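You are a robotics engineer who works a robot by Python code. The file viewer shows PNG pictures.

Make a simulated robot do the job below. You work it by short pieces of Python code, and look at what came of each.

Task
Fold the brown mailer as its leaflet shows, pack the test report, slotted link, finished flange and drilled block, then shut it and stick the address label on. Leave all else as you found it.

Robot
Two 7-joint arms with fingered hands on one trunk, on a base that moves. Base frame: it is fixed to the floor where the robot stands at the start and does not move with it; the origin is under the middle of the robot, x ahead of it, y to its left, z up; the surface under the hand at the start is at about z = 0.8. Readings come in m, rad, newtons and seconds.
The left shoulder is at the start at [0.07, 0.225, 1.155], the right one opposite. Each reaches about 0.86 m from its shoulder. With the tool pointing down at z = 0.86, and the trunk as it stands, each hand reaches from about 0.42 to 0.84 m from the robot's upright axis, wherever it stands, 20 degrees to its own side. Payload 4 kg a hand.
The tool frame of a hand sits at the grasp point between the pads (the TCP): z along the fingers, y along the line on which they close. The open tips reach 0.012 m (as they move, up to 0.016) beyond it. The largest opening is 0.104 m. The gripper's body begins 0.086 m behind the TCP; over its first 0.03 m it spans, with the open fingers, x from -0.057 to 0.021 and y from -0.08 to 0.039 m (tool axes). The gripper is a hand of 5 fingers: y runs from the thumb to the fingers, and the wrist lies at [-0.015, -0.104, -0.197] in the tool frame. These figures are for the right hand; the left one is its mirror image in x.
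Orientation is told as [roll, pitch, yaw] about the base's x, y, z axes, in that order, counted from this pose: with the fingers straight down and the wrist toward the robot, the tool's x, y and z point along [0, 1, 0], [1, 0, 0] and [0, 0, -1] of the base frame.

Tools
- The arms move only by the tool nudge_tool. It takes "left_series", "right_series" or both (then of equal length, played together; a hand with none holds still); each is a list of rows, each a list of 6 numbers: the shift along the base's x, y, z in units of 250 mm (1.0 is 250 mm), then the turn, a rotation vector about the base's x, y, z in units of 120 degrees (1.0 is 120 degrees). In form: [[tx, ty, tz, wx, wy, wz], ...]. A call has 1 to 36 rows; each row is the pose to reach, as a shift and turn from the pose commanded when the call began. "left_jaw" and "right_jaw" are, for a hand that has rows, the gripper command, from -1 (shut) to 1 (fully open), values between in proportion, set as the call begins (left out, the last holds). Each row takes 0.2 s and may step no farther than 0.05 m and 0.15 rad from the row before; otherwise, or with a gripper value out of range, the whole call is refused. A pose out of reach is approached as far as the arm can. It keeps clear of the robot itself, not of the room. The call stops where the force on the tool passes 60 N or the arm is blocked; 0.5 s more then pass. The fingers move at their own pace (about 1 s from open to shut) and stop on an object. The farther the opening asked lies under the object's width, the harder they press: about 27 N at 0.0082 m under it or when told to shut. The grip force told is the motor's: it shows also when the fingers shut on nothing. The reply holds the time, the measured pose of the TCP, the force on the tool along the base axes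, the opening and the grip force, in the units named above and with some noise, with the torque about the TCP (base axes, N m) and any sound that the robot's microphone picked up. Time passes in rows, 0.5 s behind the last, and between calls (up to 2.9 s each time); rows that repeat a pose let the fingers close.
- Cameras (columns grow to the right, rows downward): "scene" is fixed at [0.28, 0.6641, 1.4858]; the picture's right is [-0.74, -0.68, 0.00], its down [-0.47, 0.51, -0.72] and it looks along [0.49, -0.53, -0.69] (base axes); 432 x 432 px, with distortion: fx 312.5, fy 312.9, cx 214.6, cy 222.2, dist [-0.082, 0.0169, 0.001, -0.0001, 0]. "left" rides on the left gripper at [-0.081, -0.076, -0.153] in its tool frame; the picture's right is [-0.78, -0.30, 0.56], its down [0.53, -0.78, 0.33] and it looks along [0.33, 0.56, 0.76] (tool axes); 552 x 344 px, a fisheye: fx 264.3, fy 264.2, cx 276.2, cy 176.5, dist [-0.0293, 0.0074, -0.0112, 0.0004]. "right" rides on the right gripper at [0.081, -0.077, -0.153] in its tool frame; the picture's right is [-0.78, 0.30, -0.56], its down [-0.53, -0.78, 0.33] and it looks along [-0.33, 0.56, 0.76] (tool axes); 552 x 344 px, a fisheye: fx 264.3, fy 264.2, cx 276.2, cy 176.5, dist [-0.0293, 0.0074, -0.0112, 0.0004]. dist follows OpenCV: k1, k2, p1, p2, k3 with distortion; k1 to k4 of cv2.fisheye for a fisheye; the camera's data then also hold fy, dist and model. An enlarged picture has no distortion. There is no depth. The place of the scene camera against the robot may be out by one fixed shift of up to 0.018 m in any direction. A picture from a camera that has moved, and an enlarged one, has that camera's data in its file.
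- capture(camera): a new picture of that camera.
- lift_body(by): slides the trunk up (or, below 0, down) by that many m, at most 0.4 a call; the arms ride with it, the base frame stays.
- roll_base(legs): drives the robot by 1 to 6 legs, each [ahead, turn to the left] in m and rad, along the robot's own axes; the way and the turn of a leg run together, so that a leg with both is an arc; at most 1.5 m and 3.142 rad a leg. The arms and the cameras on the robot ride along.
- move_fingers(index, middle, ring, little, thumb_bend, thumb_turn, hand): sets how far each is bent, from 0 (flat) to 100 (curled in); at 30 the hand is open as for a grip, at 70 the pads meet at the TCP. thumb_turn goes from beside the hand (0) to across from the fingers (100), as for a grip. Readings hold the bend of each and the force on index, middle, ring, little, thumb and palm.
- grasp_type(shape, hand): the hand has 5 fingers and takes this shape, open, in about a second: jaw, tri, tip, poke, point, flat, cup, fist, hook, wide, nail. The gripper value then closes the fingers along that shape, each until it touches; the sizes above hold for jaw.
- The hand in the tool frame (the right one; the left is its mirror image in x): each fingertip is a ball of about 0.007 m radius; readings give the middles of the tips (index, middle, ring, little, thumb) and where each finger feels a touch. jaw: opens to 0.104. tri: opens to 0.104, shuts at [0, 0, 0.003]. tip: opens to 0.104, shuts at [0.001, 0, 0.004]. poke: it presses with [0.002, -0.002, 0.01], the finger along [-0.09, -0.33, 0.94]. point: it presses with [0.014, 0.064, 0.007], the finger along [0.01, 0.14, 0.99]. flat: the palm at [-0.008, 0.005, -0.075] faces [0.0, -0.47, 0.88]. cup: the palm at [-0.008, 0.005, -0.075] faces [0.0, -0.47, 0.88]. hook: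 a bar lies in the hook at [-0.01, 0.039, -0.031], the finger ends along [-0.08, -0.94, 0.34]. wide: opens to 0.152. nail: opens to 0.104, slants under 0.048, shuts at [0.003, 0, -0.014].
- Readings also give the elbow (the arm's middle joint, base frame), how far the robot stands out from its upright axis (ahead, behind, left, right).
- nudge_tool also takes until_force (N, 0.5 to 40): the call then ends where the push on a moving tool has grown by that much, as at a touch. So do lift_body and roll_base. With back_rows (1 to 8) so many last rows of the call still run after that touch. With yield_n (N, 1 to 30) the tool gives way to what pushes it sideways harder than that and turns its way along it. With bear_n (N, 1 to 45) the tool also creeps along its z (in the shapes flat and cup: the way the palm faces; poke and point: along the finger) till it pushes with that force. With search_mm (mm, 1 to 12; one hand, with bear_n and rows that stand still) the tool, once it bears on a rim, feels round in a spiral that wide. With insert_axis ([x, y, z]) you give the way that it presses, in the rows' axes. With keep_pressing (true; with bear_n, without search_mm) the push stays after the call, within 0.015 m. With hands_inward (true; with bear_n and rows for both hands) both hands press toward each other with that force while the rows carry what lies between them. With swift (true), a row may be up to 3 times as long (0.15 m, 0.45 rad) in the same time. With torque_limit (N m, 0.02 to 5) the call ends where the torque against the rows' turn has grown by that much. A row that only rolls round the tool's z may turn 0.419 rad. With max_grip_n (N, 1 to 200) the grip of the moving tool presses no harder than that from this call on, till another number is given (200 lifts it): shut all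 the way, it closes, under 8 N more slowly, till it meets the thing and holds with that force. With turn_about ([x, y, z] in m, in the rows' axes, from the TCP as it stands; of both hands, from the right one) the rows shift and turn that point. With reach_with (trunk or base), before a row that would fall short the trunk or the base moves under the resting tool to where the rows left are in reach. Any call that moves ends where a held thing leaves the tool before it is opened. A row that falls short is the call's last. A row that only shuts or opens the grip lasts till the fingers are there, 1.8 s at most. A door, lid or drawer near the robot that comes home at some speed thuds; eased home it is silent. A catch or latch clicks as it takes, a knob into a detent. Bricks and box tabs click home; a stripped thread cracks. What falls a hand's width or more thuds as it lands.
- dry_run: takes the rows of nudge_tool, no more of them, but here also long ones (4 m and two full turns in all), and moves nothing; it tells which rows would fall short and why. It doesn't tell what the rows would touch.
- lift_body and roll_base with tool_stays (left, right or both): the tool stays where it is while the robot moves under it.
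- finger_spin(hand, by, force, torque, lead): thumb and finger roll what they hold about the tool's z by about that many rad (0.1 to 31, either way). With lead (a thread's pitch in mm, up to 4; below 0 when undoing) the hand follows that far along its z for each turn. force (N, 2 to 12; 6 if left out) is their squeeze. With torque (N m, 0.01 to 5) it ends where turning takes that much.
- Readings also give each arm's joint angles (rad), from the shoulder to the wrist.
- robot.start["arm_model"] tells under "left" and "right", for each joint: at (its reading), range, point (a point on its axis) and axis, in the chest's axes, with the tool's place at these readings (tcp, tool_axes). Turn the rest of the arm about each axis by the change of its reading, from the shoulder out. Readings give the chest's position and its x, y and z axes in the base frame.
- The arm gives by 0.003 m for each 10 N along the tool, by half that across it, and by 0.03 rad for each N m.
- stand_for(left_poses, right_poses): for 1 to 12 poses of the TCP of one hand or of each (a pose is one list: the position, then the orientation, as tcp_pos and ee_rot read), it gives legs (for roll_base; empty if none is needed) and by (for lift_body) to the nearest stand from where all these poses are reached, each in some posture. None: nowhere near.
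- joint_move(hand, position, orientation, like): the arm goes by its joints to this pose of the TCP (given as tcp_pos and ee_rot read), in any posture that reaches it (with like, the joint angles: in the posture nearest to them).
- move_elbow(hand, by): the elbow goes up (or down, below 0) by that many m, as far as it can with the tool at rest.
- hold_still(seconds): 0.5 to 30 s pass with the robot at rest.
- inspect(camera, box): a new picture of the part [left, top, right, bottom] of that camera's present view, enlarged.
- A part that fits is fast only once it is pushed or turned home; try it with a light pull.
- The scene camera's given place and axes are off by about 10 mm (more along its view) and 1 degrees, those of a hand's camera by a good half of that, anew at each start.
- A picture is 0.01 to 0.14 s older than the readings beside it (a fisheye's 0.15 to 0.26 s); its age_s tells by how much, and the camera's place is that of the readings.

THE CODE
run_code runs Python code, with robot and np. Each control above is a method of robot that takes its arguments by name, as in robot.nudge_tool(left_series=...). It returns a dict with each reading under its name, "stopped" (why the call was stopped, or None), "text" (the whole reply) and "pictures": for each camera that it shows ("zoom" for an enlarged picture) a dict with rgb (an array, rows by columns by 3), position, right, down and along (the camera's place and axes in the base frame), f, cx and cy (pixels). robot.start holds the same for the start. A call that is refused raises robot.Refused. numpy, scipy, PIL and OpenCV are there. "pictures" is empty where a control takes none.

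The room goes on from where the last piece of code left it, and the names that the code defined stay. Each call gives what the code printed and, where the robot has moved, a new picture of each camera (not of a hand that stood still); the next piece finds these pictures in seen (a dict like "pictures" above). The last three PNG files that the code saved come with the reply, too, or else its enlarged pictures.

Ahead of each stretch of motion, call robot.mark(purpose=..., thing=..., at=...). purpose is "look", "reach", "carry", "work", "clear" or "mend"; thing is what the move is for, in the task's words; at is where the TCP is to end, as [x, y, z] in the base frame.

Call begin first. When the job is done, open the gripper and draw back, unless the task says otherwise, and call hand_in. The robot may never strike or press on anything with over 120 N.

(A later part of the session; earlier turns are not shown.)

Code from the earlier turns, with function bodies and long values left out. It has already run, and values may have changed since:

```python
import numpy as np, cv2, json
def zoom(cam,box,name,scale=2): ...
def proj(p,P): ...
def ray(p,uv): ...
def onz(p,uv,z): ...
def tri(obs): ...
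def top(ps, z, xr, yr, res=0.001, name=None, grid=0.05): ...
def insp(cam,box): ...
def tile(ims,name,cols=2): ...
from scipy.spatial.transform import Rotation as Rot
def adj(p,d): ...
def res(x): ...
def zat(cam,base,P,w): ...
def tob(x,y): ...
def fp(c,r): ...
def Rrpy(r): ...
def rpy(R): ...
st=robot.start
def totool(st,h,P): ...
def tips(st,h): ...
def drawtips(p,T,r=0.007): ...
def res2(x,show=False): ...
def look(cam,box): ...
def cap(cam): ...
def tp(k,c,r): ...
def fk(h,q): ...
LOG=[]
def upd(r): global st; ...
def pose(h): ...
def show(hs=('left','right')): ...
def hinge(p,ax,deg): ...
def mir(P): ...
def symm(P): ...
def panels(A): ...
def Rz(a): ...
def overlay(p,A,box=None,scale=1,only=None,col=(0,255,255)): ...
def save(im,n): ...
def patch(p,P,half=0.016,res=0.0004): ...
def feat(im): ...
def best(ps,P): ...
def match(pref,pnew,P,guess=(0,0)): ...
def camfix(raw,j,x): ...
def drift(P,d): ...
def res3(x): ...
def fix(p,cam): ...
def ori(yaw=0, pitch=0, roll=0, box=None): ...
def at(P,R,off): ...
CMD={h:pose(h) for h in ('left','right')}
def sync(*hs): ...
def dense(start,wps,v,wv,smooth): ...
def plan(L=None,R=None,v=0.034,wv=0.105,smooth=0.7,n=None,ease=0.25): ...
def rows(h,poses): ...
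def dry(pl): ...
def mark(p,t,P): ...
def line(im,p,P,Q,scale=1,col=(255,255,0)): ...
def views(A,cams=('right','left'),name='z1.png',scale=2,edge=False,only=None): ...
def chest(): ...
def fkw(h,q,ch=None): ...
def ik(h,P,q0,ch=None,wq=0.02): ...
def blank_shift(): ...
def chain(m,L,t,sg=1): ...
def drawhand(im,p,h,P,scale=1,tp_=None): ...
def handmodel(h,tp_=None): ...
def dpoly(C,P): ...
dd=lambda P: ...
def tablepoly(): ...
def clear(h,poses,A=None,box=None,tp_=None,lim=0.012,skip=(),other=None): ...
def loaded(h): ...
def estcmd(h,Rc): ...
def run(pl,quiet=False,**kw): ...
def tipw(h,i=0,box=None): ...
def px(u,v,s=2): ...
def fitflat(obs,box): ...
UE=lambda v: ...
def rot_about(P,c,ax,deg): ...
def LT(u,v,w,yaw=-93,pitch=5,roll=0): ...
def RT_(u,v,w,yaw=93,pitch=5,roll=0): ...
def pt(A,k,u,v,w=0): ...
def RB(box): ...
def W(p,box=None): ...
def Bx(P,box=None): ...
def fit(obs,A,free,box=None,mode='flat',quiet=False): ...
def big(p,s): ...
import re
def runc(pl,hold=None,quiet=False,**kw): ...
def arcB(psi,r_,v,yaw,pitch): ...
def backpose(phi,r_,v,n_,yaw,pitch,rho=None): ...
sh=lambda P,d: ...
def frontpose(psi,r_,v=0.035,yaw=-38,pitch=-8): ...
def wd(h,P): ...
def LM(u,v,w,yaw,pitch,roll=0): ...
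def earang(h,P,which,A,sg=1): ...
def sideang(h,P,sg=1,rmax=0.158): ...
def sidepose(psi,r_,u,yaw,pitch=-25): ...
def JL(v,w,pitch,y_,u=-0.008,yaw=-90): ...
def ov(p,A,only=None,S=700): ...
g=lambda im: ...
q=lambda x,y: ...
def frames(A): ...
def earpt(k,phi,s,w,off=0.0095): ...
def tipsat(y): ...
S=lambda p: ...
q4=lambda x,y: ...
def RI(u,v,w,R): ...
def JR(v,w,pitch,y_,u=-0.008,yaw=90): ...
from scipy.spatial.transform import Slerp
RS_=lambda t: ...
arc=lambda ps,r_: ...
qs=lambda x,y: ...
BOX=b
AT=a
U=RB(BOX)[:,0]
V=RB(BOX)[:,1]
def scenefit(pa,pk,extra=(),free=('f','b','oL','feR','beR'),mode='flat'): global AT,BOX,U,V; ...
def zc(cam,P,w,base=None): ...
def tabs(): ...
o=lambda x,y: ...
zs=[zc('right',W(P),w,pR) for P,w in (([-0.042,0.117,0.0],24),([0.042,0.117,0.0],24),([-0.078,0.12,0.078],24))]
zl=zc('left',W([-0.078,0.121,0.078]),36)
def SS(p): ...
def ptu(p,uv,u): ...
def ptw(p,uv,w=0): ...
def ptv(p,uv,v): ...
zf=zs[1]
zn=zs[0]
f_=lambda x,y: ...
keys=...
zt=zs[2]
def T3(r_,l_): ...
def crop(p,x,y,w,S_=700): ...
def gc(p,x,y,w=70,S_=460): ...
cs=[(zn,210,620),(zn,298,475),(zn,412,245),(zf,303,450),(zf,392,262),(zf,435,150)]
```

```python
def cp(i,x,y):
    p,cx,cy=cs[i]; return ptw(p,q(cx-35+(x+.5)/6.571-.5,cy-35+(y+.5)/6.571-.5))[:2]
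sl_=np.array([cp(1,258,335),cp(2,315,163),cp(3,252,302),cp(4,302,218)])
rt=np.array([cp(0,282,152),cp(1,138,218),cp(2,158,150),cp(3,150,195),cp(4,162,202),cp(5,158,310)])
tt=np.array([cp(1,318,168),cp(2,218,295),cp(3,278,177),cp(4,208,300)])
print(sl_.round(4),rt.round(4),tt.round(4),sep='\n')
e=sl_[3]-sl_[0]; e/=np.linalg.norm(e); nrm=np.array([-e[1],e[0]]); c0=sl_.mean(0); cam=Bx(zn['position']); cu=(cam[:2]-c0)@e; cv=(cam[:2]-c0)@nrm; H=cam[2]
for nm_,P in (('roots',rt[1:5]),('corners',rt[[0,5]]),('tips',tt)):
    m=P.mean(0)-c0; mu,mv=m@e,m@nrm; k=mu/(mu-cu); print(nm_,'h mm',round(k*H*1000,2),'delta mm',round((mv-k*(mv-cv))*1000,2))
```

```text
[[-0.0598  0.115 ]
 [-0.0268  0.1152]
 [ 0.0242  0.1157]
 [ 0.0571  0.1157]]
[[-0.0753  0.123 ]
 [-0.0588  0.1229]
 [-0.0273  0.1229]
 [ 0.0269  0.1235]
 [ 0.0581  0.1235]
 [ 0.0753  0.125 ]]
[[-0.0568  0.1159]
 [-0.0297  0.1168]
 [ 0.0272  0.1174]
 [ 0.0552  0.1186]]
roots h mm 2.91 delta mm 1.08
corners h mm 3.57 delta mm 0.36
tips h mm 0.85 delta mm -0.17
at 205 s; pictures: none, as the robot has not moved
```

```python
P_=CMD['left']; print(Bx(P_[0]).round(4),np.degrees(rpy(Rz(-BOX['a'])@P_[1])).round(1))
D7=(P_[0]+0.001*V+np.array([0,0,0.001]),ori(-90,0))
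r=runc({'left':[D7]*4},left_jaw=-1,max_grip_n=200); print(st['left_gripper_force'],st['left_touch'])
pR=cap('right'); A1=[SS(zc('right',W(P),24,pR)) for P in ([-0.042,0.117,0.0],[0.042,0.117,0.0])]
r=run({'left':[D7]*8},bear_n=30,keep_pressing=True); print(st['left_touch'])
pR=cap('right'); zs=[zc('right',W(P),24,pR) for P in ([-0.042,0.117,0.0],[0.042,0.117,0.0])]
tile(A1+[SS(z) for z in zs],'z1.png',2)
```

```text
[-0.0109  0.1298  0.0519] [  1.8  -1.1 -90.5]
t 206.2 stopped None
left [0.505, 0.3105, 0.8527] [  0.1  -0.1 -76.7] F [-3.7, 0.6, 5.3] T [0.07, -0.36, -0.2] ff [8.7, 8.7, 12.5, 0.0, 21.9, 0.0] op 0.0114 q [0.784, 0.726, -0.909, 1.95, 1.33, -1.236, -0.431]
right [0.5735, 0.0825, 0.879] [85.9 -0.8 16.5] F [-0.5, -0.7, 4.1] T [0.0, -0.07, -0.04] ff [2.4, 0.0, 0.1, 0.0, 1.3, 0.0] op 0.062 q [0.272, 0.702, -0.433, 1.503, 2.306, -0.885, -0.099]
26.8 [[-0.0072, 0.0146, 0.0025], [0.0093, 0.0149, 0.0018], [0.0297, 0.0101, -0.0332], None, [0.0002, 0.0057, 0.002]]
left off by [ 0.0014 -0.0017 -0.0019] 0.025
t 208.3 stopped None
left [0.5065, 0.3106, 0.8526] [  1.1  -0.9 -76.9] F [-4.7, 4.1, 30.4] T [0.06, -0.55, -0.26] ff [8.7, 8.8, 22.6, 0.0, 29.0, 0.0] op 0.0112 q [0.773, 0.728, -0.908, 1.95, 1.321, -1.215, -0.449]
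[[-0.0067, 0.0139, 0.0031], [0.01, 0.0142, 0.0021], [0.0287, 0.0111, -0.0327], None, [-0.0001, 0.0051, 0.0021]]
at 208 s; pictures: scene, right, z1.png
```

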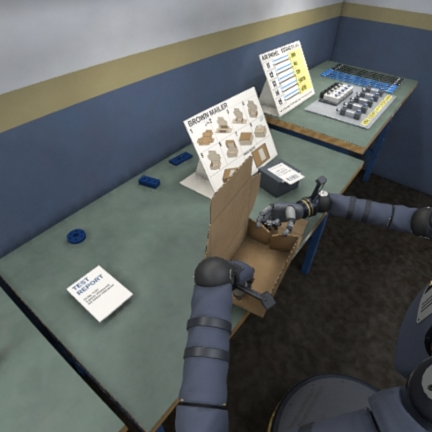

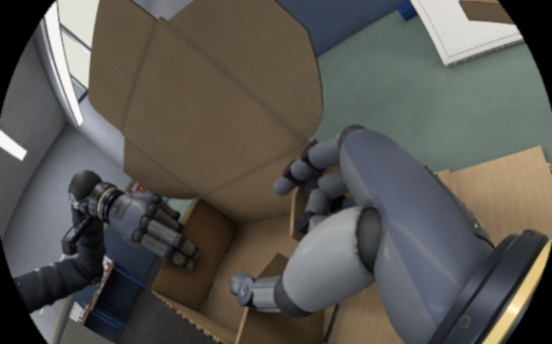

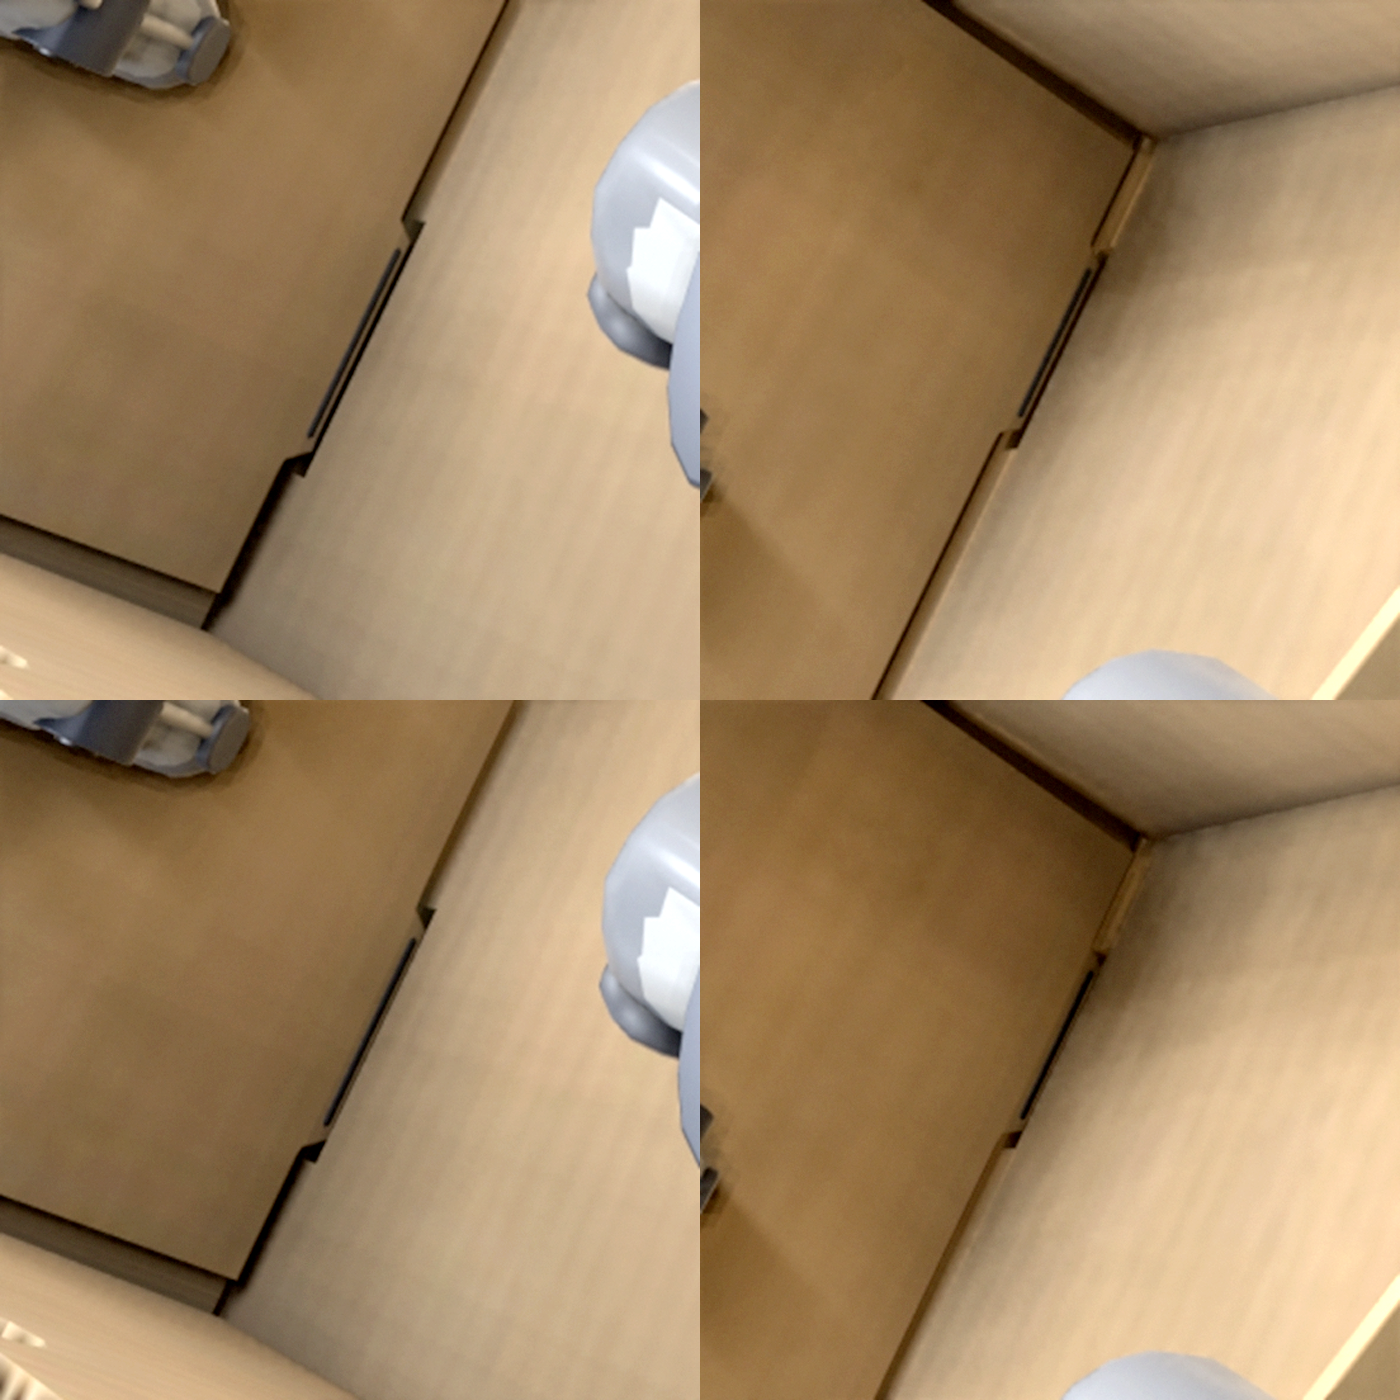

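```python
sync('left'); CMD['left']=estcmd('left',ori(-90,0))
r=run({'left':[CMD['left']]*4},bear_n=15,keep_pressing=True,left_jaw=-0.2); print(st['left_touch'])
pR=cap('right'); zs=[zc('right',W(P),w,pR) for P,w in (([-0.042,0.117,0.0],24),([0.042,0.117,0.0],24),([0,0.117,0.05],130))]
tile([SS(z) for z in zs]+[SS(zc('left',W([-0.078,0.121,0.078]),36))],'z1.png',2)
```

```text
left off by [ 0.0016 -0.0006  0.0075] 0.021
NOTE ['heard: click, click']
t 210.2 stopped None
left [0.5053, 0.3115, 0.8542] [  0.6  -1.  -76.1] F [-2.3, 6.0, 14.9] T [-0.24, -0.58, 0.12] ff [0.1, 0.1, 14.6, 0.0, 0.0, 0.0] op 0.043 q [0.77, 0.733, -0.902, 1.953, 1.319, -1.213, -0.433]
[None, None, [0.0298, 0.0147, -0.0293], None, None]
at 210 s; pictures: scene, left, z1.png
```

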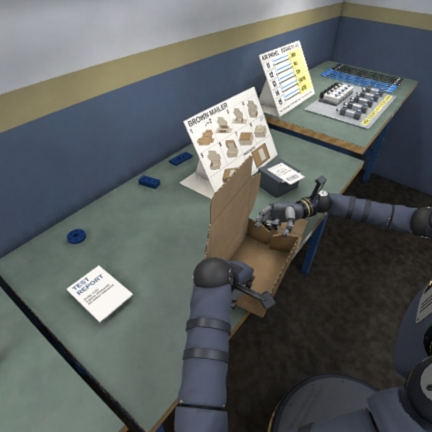

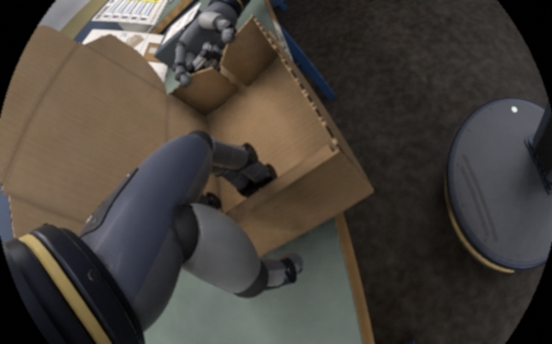

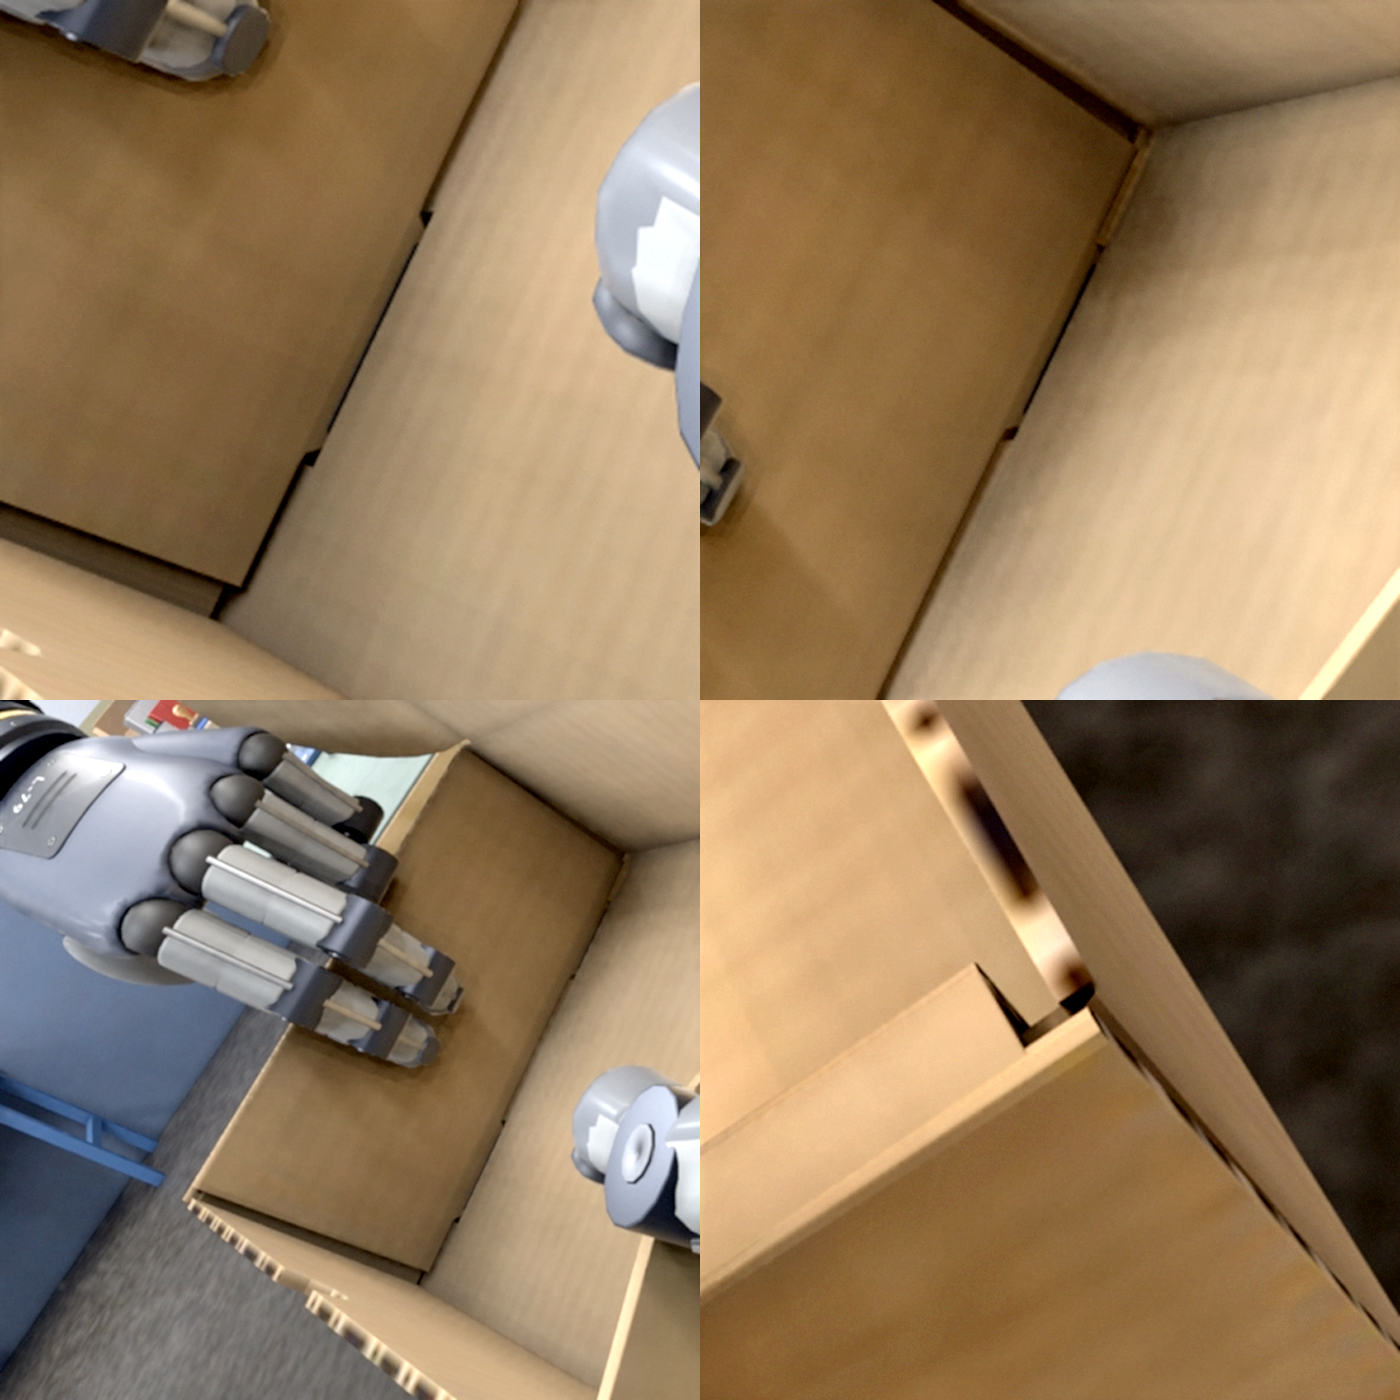

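```python
AT.update(f=90,b=88,oL=91,iL=180,feR=102,beR=85)
R50=ori(-2,0,50)
THw=np.array([0.0002,-0.06,0.001]); To=np.array(st['right_fingertips']); To[0,1]=0.056; To[4,1]=-0.06
H0=at(W([-0.052,-0.100,0.100]),ori(1,0,70),THw)
H1=at(W([-0.058,-0.078,0.080]),R50,THw); H2=at(W([-0.066,-0.076,0.064]),R50,THw)
piv=W([0.017,0.12,0]); 
H3=rot_about(at(W([-0.071,-0.076,0.064]),R50,THw),piv,[0,0,1],-9.3)
print([clear('right',[P],AT,tp_=To,lim=0.012) for P in (H0,H1,H2)])
print(Bx(H3[0]+H3[1]@THw))
pl=plan(R=[H0,H1,H2,H3],v=0.016,smooth=0.4); print(len(pl['right'])); d=dry(pl)
```

```text
[{}, {'beR': (np.float64(4.8), 'ring1', 0)}, {'f': (np.float64(6.4), 'thumb2', 0), 'beR': (np.float64(-7.0), 'ring1', 0), 'feR': (np.float64(9.6), 'thumb2', 0)}]
[-0.10151765 -0.05920258  0.064     ]
10
DRY every row is in reach
right fingertips at the last pose, as now bent (base frame): [[0.561, 0.112, 0.864], [0.519, 0.065, 0.89], [0.517, 0.049, 0.883], [0.516, 0.036, 0.879], [0.481, 0.11, 0.867]]
at 210 s; pictures: scene
```

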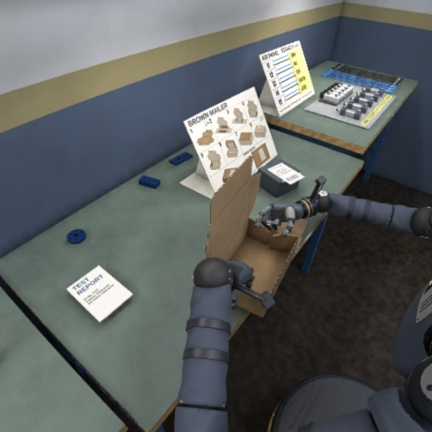

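```python
R50=ori(-2,-5,43)
H0=at(W([-0.054,-0.100,0.100]),ori(1,-2,68),THw)
H1=at(W([-0.060,-0.078,0.084]),R50,THw); H2=at(W([-0.066,-0.076,0.066]),R50,THw)
H3=rot_about(at(W([-0.071,-0.076,0.066]),R50,THw),piv,[0,0,1],-10.3)
print([clear('right',[P],AT,tp_=To,lim=0.008) for P in (H0,H1,H2)])
pl=plan(R=[H0,H1,H2,H3],v=0.016,wv=0.12,smooth=0.4)
mark('work','mailer',H3[0])
r=runc(pl,right_jaw=1,max_grip_n=200)
pa=look('scene',[200,200,330,330]); save(S(pa),'z1.png')
```

```text
[{}, {}, {'f': (np.float64(5.9), 'thumb2', 0), 'beR': (np.float64(7.5), 'ring1', 0)}]
t 212.9 stopped None
left [0.5064, 0.3092, 0.8524] [  0.4  -0.7 -76.4] F [-1.8, -1.3, 15.4] T [-0.04, -0.45, -0.02] ff [0.0, 0.1, 14.8, 0.0, 0.0, 0.0] op 0.0427 q [0.773, 0.728, -0.908, 1.95, 1.321, -1.218, -0.435]
right [0.5177, 0.1074, 0.8736] [42.7 -5.6  1.2] F [3.0, 0.8, -1.2] T [0.02, -0.05, -0.09] ff [0.0, 0.0, 0.0, 0.1, 2.3, 0.0] op 0.0995 q [0.276, 0.993, -0.674, 2.258, 0.595, -0.707, 1.318]
at 213 s; pictures: scene, right, z1.png
```

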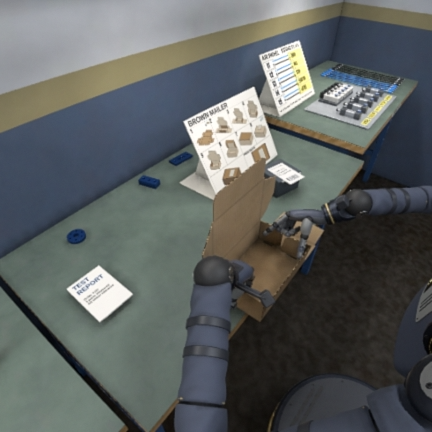

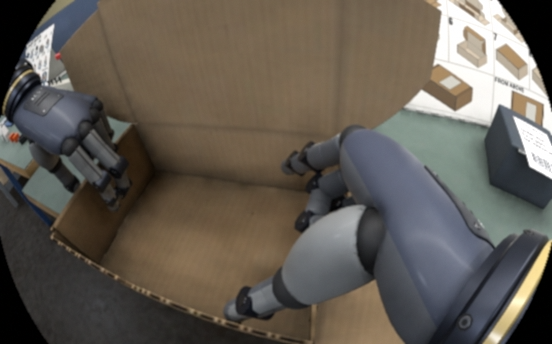

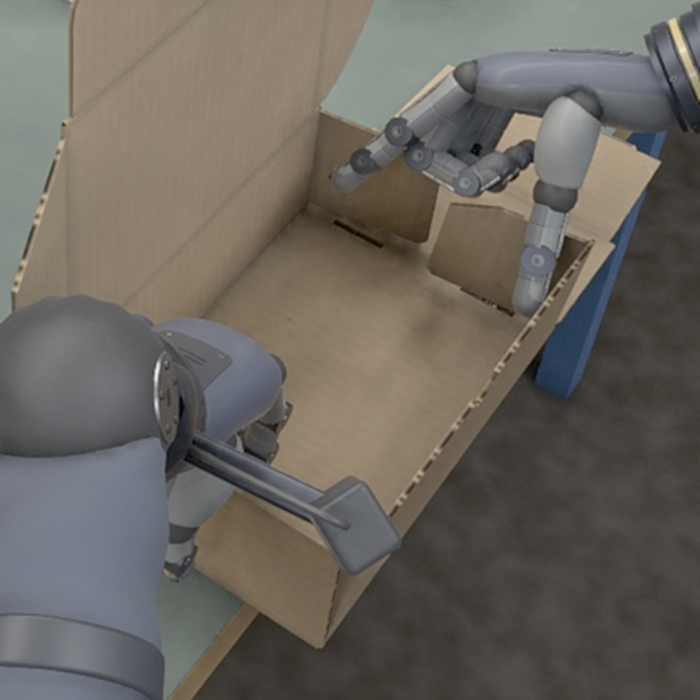

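```python
scenefit(pa,dict(bbr=(307,207),sRf=(358,234),sRn=(487,302),ftr=(592,242),oLb=(322,648),btr=(320,110),beR=(426,240),feR=(429,268),iRn=(660,161),iRf=(449,65),oRt=(613,245)),[],free=('f','b','feR','beR'))
print(Bx(tips(st,'left')).round(4)); print(Bx(tips(st,'right')).round(4))
Ra=ori(-25,0,78); Re=ori(90,-16); sl=Slerp([0,1],Rot.from_matrix([Ra,Re]))
PRE=RI(-0.120,-0.235,-0.018,Ra)
cr=CMD['right']
RP=[(cr[0]+np.array([0,0,0.035])+0.004*U,cr[1]),(W([-0.06,-0.14,0.125]),ori(-10,-3,55)),RI(-0.118,-0.215,0.085,ori(-20,0,70)),PRE]
cl=CMD['left']
LP=(W([0.004,0.035,0.004]),ori(-72,0))
LPp=[(cl[0]+np.array([0,0,0.02])-0.004*V,cl[1]),(W([-0.014,0.118,0.108]),ori(-82,0)),(W([-0.004,0.05,0.105]),ori(-74,0)),sh(LP,np.array([0,0,0.02])),LP]
pl=plan(L=LPp,R=RP,v=0.036); print(len(pl['left']))
print(clear('right',pl['right'],AT,lim=0.012),clear('left',pl['left'],AT,lim=0.012,other=pl['right']))
d=dry(pl)
qq=np.array(st['right_joint angles'])
for P in pl['right'][1::2]:
    o_=ik('right',P,qq); qq=o_[0]; print(np.round(qq,2),round(o_[1],4))
```

```text
res mm [3.  0.4 0.3 1.  1.8 1.7 0.2 0.6 1.2 1.6 0.4]
{'b': 90.2, 'lid': -4.0, 'dL': 27.5, 'beL': 90.0, 'f': 85.9, 'feL': 90.0, 'oL': 91.0, 'iL': 180.0, 'feR': 98.8, 'beR': 80.8} shift [-0.0175  0.003   0.    ] turn -8.3 [0. 0.]
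edge [-0.037, -0.038, -0.039, -0.04] yaw 0.3
[[-0.0148  0.0956  0.0469]
 [ 0.0029  0.0984  0.0473]
 [ 0.0122  0.1354  0.1062]
 [ 0.0239  0.1381  0.1123]
 [-0.0155  0.152   0.0474]]
[[ 0.0403 -0.0802  0.0768]
 [-0.0265 -0.1165  0.0999]
 [-0.0316 -0.133   0.0946]
 [-0.0333 -0.1446  0.0925]
 [-0.0751 -0.0725  0.0645]]
10
{'f': (np.float64(6.4), 'thumb3', 0)} {'iL': (np.float64(11.2), 'middle3', 0), 'base': (np.float64(-6.9), 'middle3', 9), 'table': (np.float64(-5.6), 'index3', 9)}
DRY every row is in reach
left fingertips at the last pose, as now bent (base frame): [[0.536, 0.191, 0.796], [0.552, 0.197, 0.796], [0.553, 0.236, 0.855], [0.564, 0.242, 0.862], [0.522, 0.245, 0.797]]
right fingertips at the last pose, as now bent (base frame): [[0.449, -0.069, 0.78], [0.374, -0.095, 0.78], [0.367, -0.104, 0.766], [0.364, -0.113, 0.756], [0.34, -0.03, 0.778]]
[ 0.23  1.13 -0.58  2.33  0.69 -0.64  1.41] 0.0
[-0.55  1.22  0.07  2.38  0.81 -0.32  1.37] 0.0001
[-0.85  0.66  0.41  2.34  1.65 -0.51  0.32] 0.0001
[-0.81  0.37  0.43  2.14  1.92 -0.7  -0.09] 0.0
[-0.71  0.23  0.42  1.9   2.03 -0.83 -0.32] 0.0
at 213 s; pictures: scene
```

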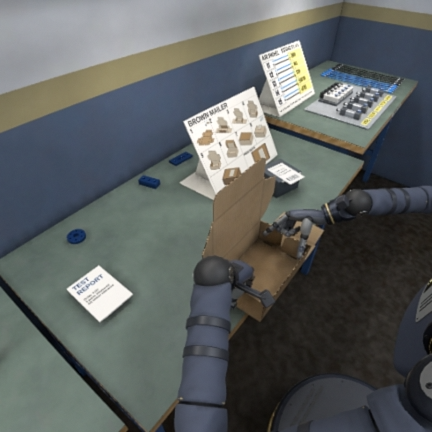

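```python
LP=(W([0.004,0.035,0.006]),ori(-72,0))
LPp=[(cl[0]+np.array([0,0,0.02])-0.003*V,cl[1]),(W([-0.014,0.118,0.108]),ori(-82,0)),(W([-0.004,0.05,0.105]),ori(-74,0)),sh(LP,np.array([0,0,0.02]))]
pl=plan(L=LPp,n=10); pl['left']+=[sh(LP,np.array([0,0,0.011])),sh(LP,np.array([0,0,0.004])),LP]
pl['right']=plan(R=RP,n=13)['right']
mark('reach','right side wall of the mailer',PRE[0])
r=runc(pl)
r=upd(robot.grasp_type(shape='tri',hand='right')); show(); print(st['right_fingertips'])
print(Bx(tips(st,'left')).round(4))
pa=look('scene',[200,200,330,330]); pb=zc('left',W([0,0.12,0.03]),200); pc_=zc('right',W([-0.05,-0.2,0.0]),220); tile([S(pa),g(S(pb)),S(pc_)],'z1.png',2)
```

```text
left off by [ 0.005  -0.0035  0.0074] 0.006
t 217.1 stopped None
left [0.5343, 0.2182, 0.815] [ -0.2   0.1 -66.6] F [-0.3, 1.7, 23.5] T [0.34, 0.3, -0.01] ff [6.2, 0.2, 0.1, 0.1, 17.2, 0.0] op 0.0423 q [0.798, 0.461, -1.038, 1.792, 1.018, -1.168, -0.147]
right [0.3957, -0.0525, 0.7784] [ 77.9  -0.6 -19.8] F [0.1, -0.3, -0.7] T [0.01, 0.0, 0.05] ff [0.0, 0.0, 0.0, 0.0, 0.0, 0.1] op 0.1007 q [-0.852, 0.801, 0.03, 1.897, 0.04, 0.487, 1.929]
t 218.0 stopped None
left [0.5343, 0.2182, 0.815] [ -0.2   0.  -66.6] F [0.0, 2.0, 23.5] T [0.37, 0.24, 0.0] ff [5.5, 0.5, 0.0, 0.0, 17.3, 0.1] op 0.0431 q [0.798, 0.461, -1.038, 1.794, 1.018, -1.168, -0.147]
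right [0.3955, -0.0526, 0.7785] [ 77.8  -0.6 -19.8] F [0.4, -0.9, 1.4] T [0.04, -0.02, 0.01] ff [0.0, 0.0, 0.0, 0.0, 0.1, 0.0] op 0.1001 q [-0.852, 0.801, 0.031, 1.897, 0.04, 0.487, 1.929]
[[0.0077, 0.058, 0.0023], [-0.0089, 0.0552, 0.0049], [-0.0252, -0.0077, -0.0552], [-0.0352, -0.0088, -0.0617], [-0.0004, -0.0588, 0.0023]]
[[ 0.0087  0.0026  0.0095]
 [ 0.0253  0.0083  0.0105]
 [ 0.0309  0.045   0.0719]
 [ 0.041   0.0504  0.0787]
 [-0.0011  0.0587  0.0105]]
at 218 s; pictures: scene, right, left, z1.png
```

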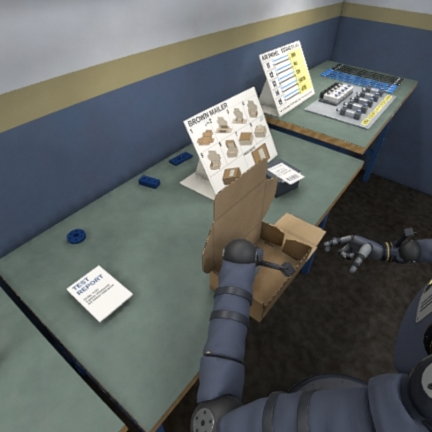

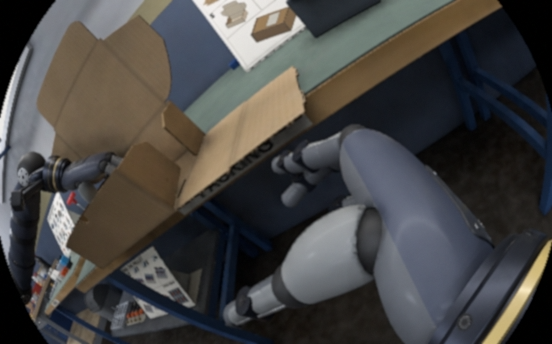

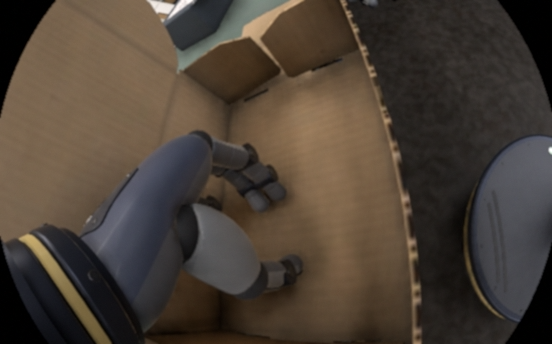

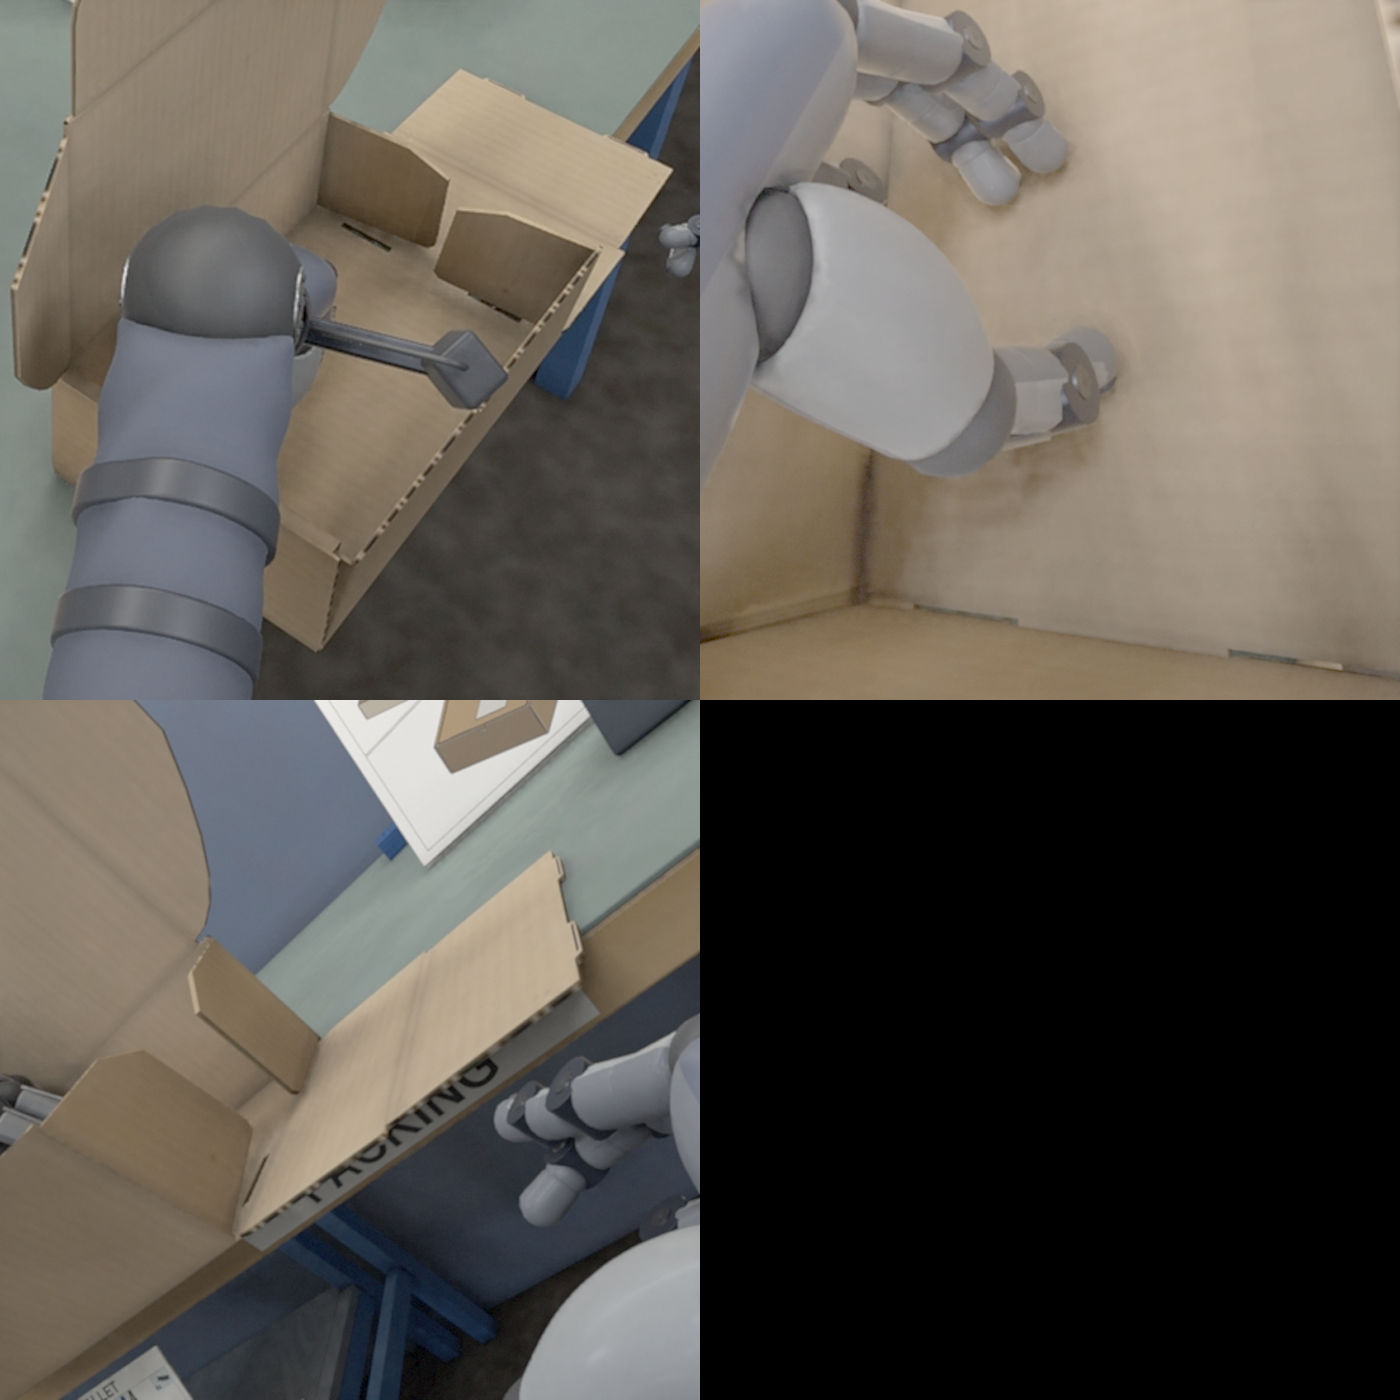

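```python
scenefit(pa,dict(sRf=(366,237),sRn=(494,307),ftr=(600,248),oLb=(318,650),btr=(330,113),beR=(432,245),feR=(436,272),iRn=(672,169),iRf=(461,69),oRt=(624,253),ftl=(354,561)),[(pc_,q(578,280),'iR',-0.0735,-0.2842),(pc_,q(552,152),'iR',0.0735,-0.2842),(pc_,q(386,423),'oR',-0.08,-0.202)],free=('f','b','feR','beR'))
TT=np.array(st['right_fingertips']); TT[:2,1]=0.037; TT[4,1]=-0.037; TT[2:4,2]-=0.003; TT[:2,2]=0.004
TJ=TT
Ra=ori(-25,0,78); Re=ori(90,-16); sl=Slerp([0,1],Rot.from_matrix([Ra,Re]))
LIFT=[RI(-0.090,-0.232,-0.024,Ra),RI(-0.062,-0.229,-0.022,Ra)]+[RI(u_,*arc(ps,r_),RS_(t)) for ps,r_,u_,t in ((8,0.103,-0.060,0.03),(28,0.104,-0.052,0.12),(46,0.107,-0.04,0.28),(60,0.112,-0.025,0.52),(72,0.12,-0.015,0.78),(82,0.128,-0.01,1.0))]
ROLL=[JR(-0.120,0.134,-14,0.037,u=-0.012),JR(-0.096,0.129,-14,0.037,u=-0.014),JR(-0.076,0.113,-14,0.037,u=-0.015),JR(-0.068,0.092,-13,0.037,u=-0.015),JR(-0.068,0.075,-10,0.037,u=-0.015)]
Lnow=pose('left')
_st=st['right_fingertips']; st['right_fingertips']=TT.tolist()
for P in LIFT+ROLL: print(Bx(P[0]+P[1]@TJ[0]).round(3),sideang('right',P,-1,rmax=0.162),{k:(float(v[0]),v[1]) for k,v in clear('right',[P],AT,tp_=TT,skip=('oR','iR','sR'),lim=0.018,other=[Lnow]).items()})
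st['right_fingertips']=_st
pl=plan(R=LIFT+ROLL,v=0.024,wv=0.125,smooth=0.5,ease=0.1); print(len(pl['right'])); d=dry(pl)
qq=np.array(st['right_joint angles'])
for P in pl['right'][1::3]+[(W([-0.013,-0.125,0.052]),ori(90,0))]:
    o_=ik('right',P,qq); qq=o_[0]; print(np.round(qq,2),round(o_[1],4))
```

```text
res mm [0.3 0.4 1.  1.1 2.2 0.3 0.1 0.7 1.4 1.2 0.9 2.6 1.5 4.3]
{'b': 91.1, 'lid': -4.0, 'dL': 27.5, 'beL': 90.0, 'f': 85.6, 'feL': 90.0, 'oL': 91.0, 'iL': 180.0, 'feR': 99.4, 'beR': 81.5} shift [-0.0017 -0.0005  0.    ] turn -1.2 [0. 0.]
edge [-0.04, -0.038, -0.036, -0.033] yaw -0.9
[-0.09  -0.232 -0.024] None {}
[-0.062 -0.229 -0.022] (0, 'index1', 0.145, -0.072) {}
[-0.06  -0.227  0.014] (15, 'index1', 0.152, -0.076) {'table': (15.0, 'middle2')}
[-0.052 -0.217  0.049] (32, 'index3', 0.104, -0.052) {}
[-0.04  -0.2    0.077] (50, 'index3', 0.107, -0.04) {}
[-0.025 -0.181  0.097] (64, 'index3', 0.112, -0.025) {}
[-0.015 -0.162  0.114] (77, 'index2', 0.138, -0.012) {}
[-0.01  -0.143  0.127] (89, 'middle2', 0.145, 0.006) {}
[-0.02  -0.12   0.135] (98, 'middle2', 0.153, -0.003) {}
[-0.022 -0.096  0.13 ] (107, 'middle2', 0.152, -0.005) {}
[-0.023 -0.076  0.114] (117, 'middle2', 0.143, -0.006) {}
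[-0.023 -0.068  0.093] (125, 'index3', 0.109, -0.023) {}
[-0.023 -0.068  0.076] (131, 'index3', 0.095, -0.023) {'beR': (15.8, 'thumb3')}
25
DRY every row is in reach
right fingertips at the last pose, as now bent (base frame): [[0.506, 0.138, 0.882], [0.523, 0.136, 0.881], [0.543, 0.066, 0.928], [0.554, 0.065, 0.935], [0.521, 0.023, 0.863]]
[-0.7   0.8  -0.05  1.87  0.04  0.4   1.96] 0.0
[-0.7   0.96  0.    1.97  0.02  0.39  1.98] 0.0
[-0.53  1.16 -0.07  1.93 -0.1   0.52  1.97] 0.0
[-0.17  1.23 -0.28  1.83 -0.37  0.7   2.03] 0.0
[ 0.19  1.18 -0.44  1.75 -0.69  0.93  2.1 ] 0.0
[ 0.5   1.09 -0.55  1.71 -0.95  1.17  2.08] 0.0
[ 0.73  0.99 -0.65  1.73 -1.14  1.35  2.05] 0.0
[ 0.75  0.91 -0.72  1.84 -1.28  1.28  2.2 ] 0.0
[ 0.79  0.86 -0.86  1.83 -1.54  1.32  2.28] 0.0
at 218 s; pictures: scene
```

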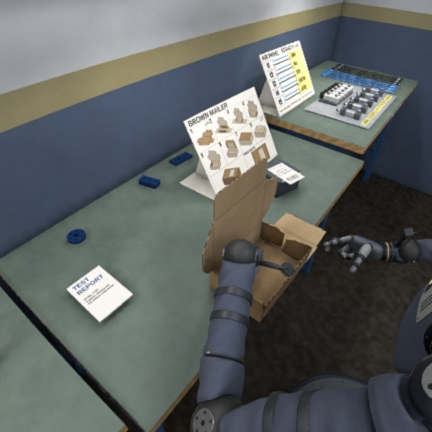

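```python
HL=sh(LP,np.array([0,0,0.003]))
mark('work','right side wall of the mailer',ROLL[-1][0])
r=runc(pl,hold={'left':HL},right_jaw=0.18)
print(Bx(tips(st,'right')).round(4),st['right_touch'])
AT.update(oR=90,iR=108,feR=90,beR=90)
views(AT,('left','right'))
pa=look('scene',[200,200,330,330]); save(S(pa),'z2.png')
```

```text
right off by [-0.0021  0.0015  0.0022] 0.008
left off by [ 0.0057 -0.0038  0.0038] 0.01
t 223.5 stopped None
left [0.535, 0.2179, 0.8144] [ -0.3  -0.3 -66.5] F [-0.7, 0.8, 17.3] T [-0.14, 0.12, 0.0] ff [11.0, 0.1, 0.0, 0.1, 6.7, 0.0] op 0.041 q [0.794, 0.466, -1.037, 1.798, 1.021, -1.161, -0.15]
right [0.5169, 0.0813, 0.8773] [ -0.2 -10.4  93.8] F [0.4, -0.9, 2.3] T [0.13, 0.01, -0.01] ff [0.1, 2.1, 0.0, 0.0, 0.1, 0.0] op 0.061 q [0.761, 0.883, -0.822, 1.845, -1.382, 1.213, 2.22]
[[-0.0256 -0.065   0.0788]
 [-0.0088 -0.0655  0.079 ]
 [ 0.008  -0.1213  0.1287]
 [ 0.0179 -0.1235  0.1349]
 [-0.0172 -0.1417  0.0662]] [None, [-0.0094, 0.0383, 0.012], None, None, None]
at 224 s; pictures: scene, right, z1.png, z2.png
```

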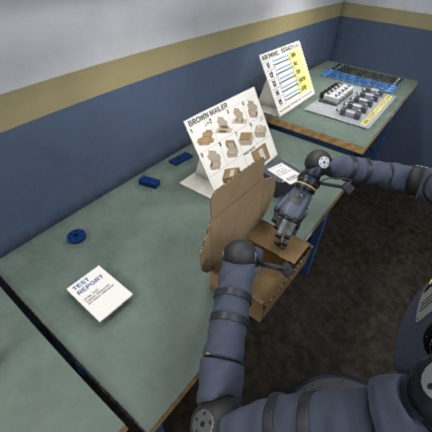

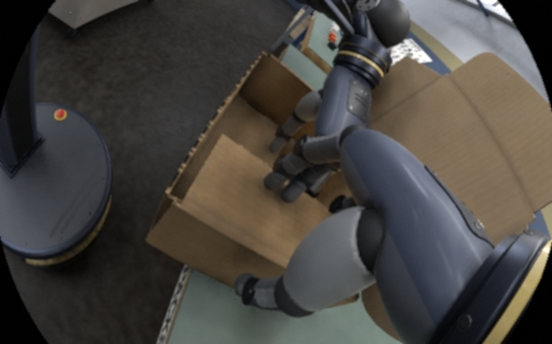

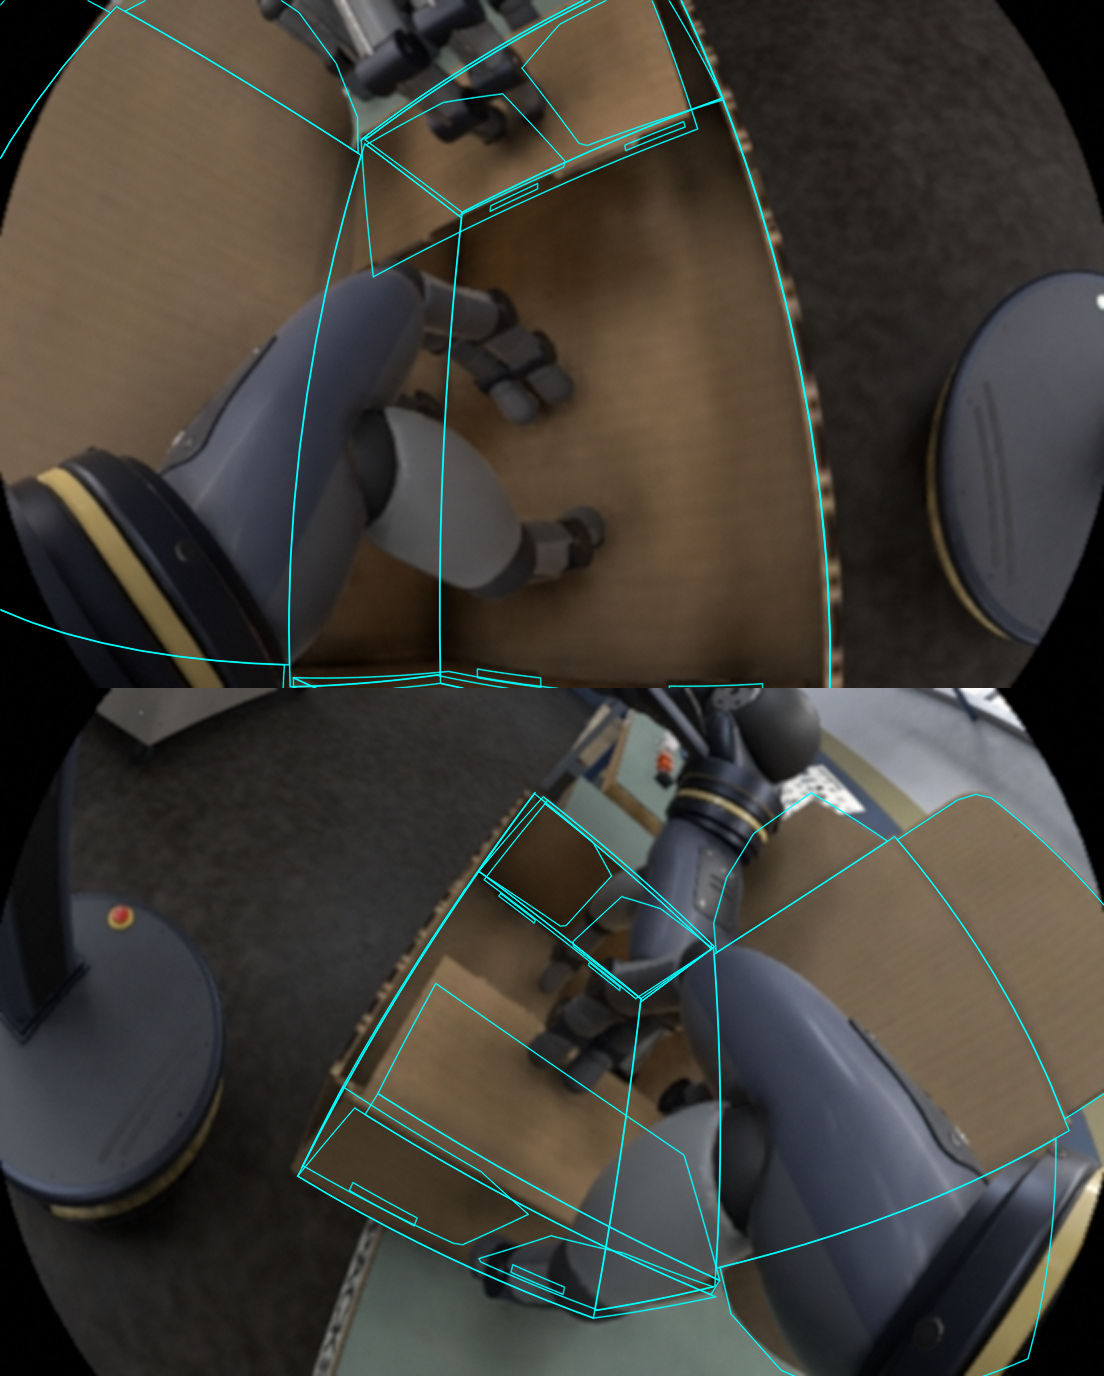

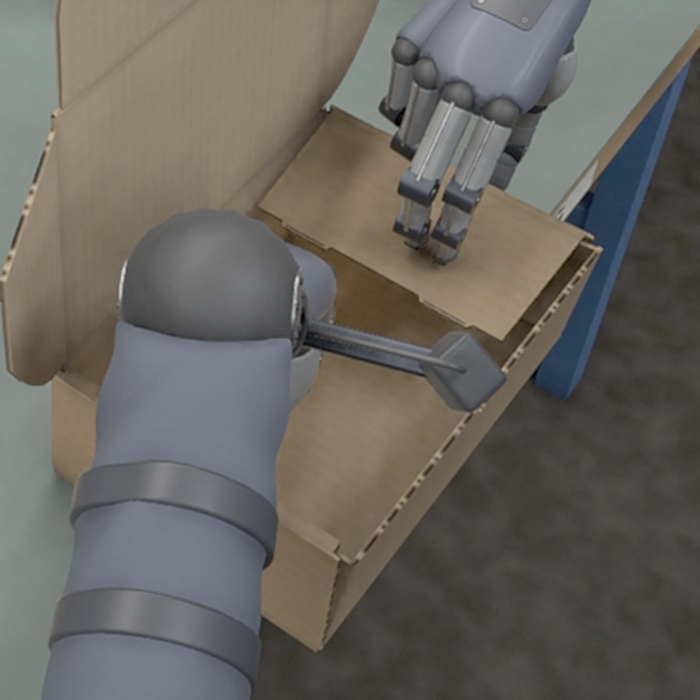

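```python
E1=(W([-0.014,-0.110,0.060]),ori(90,-2))
r=runc({'right':plan(R=[(W([-0.015,-0.105,0.063]),ori(90,-6)),E1],n=3)['right']},hold={'left':HL},right_jaw=-0.15,quiet=True)
print(st['right_ft_force'],st['right_finger forces'],st['right_opening'],st['stopped']); print(Bx(tips(st,'right')).round(4)[[1,4]])
E2=(W([-0.013,-0.128,0.055]),ori(90,0))
if np.linalg.norm(st['right_ft_force'])<8:
    r=runc({'right':plan(R=[E2],n=4)['right']+[E2]*5},right_jaw=-1,max_grip_n=20)
print(Bx(tips(st,'right')).round(4),st['right_touch'])
def tabsR():
    pL=cap('left'); return [SS(zc('left',W(P),w,pL)) for P,w in (([-0.042,-0.117,0.0],24),([0.042,-0.117,0.0],24))]
pa=look('scene',[235,205,325,295])
tile(tabsR()+[S(pa),SS(zc('right',W([-0.078,-0.121,0.078]),36))],'z1.png',2)
```

```text
right off by [-0.003   0.0016  0.0021] 0.004
left off by [ 0.0056 -0.0033  0.0035] 0.009
[-1.1, 1.8, 1.6] [1.6, 1.4, 0.0, 0.0, 0.5, 0.0] 0.0452 None
[[-0.0079 -0.0747  0.0592]
 [-0.0165 -0.1341  0.058 ]]
t 227.1 stopped None
left [0.5348, 0.2184, 0.8141] [ -0.3  -0.1 -66.6] F [0.0, 1.0, 18.0] T [0.17, 0.2, -0.02] ff [5.3, 0.1, 0.1, 0.0, 12.6, 0.0] op 0.0417 q [0.796, 0.464, -1.037, 1.796, 1.019, -1.166, -0.148]
right [0.5208, 0.0584, 0.8585] [ 0.  -0.3 93.9] F [0.9, -0.2, 2.7] T [0.05, 0.02, 0.01] ff [0.6, 1.6, 0.1, 0.1, 0.6, 0.1] op 0.0313 q [0.822, 0.88, -0.897, 1.84, -1.511, 1.292, 2.285]
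[[-0.0235 -0.0873  0.0529]
 [-0.0067 -0.0875  0.0526]
 [ 0.0107 -0.1346  0.1114]
 [ 0.0225 -0.1356  0.119 ]
 [-0.0141 -0.1335  0.0533]] [[0.0092, 0.0347, 0.0078], [-0.0082, 0.0354, 0.0084], None, None, [-0.0009, 0.0012, 0.0023]]
at 227 s; pictures: scene, right, z1.png
```

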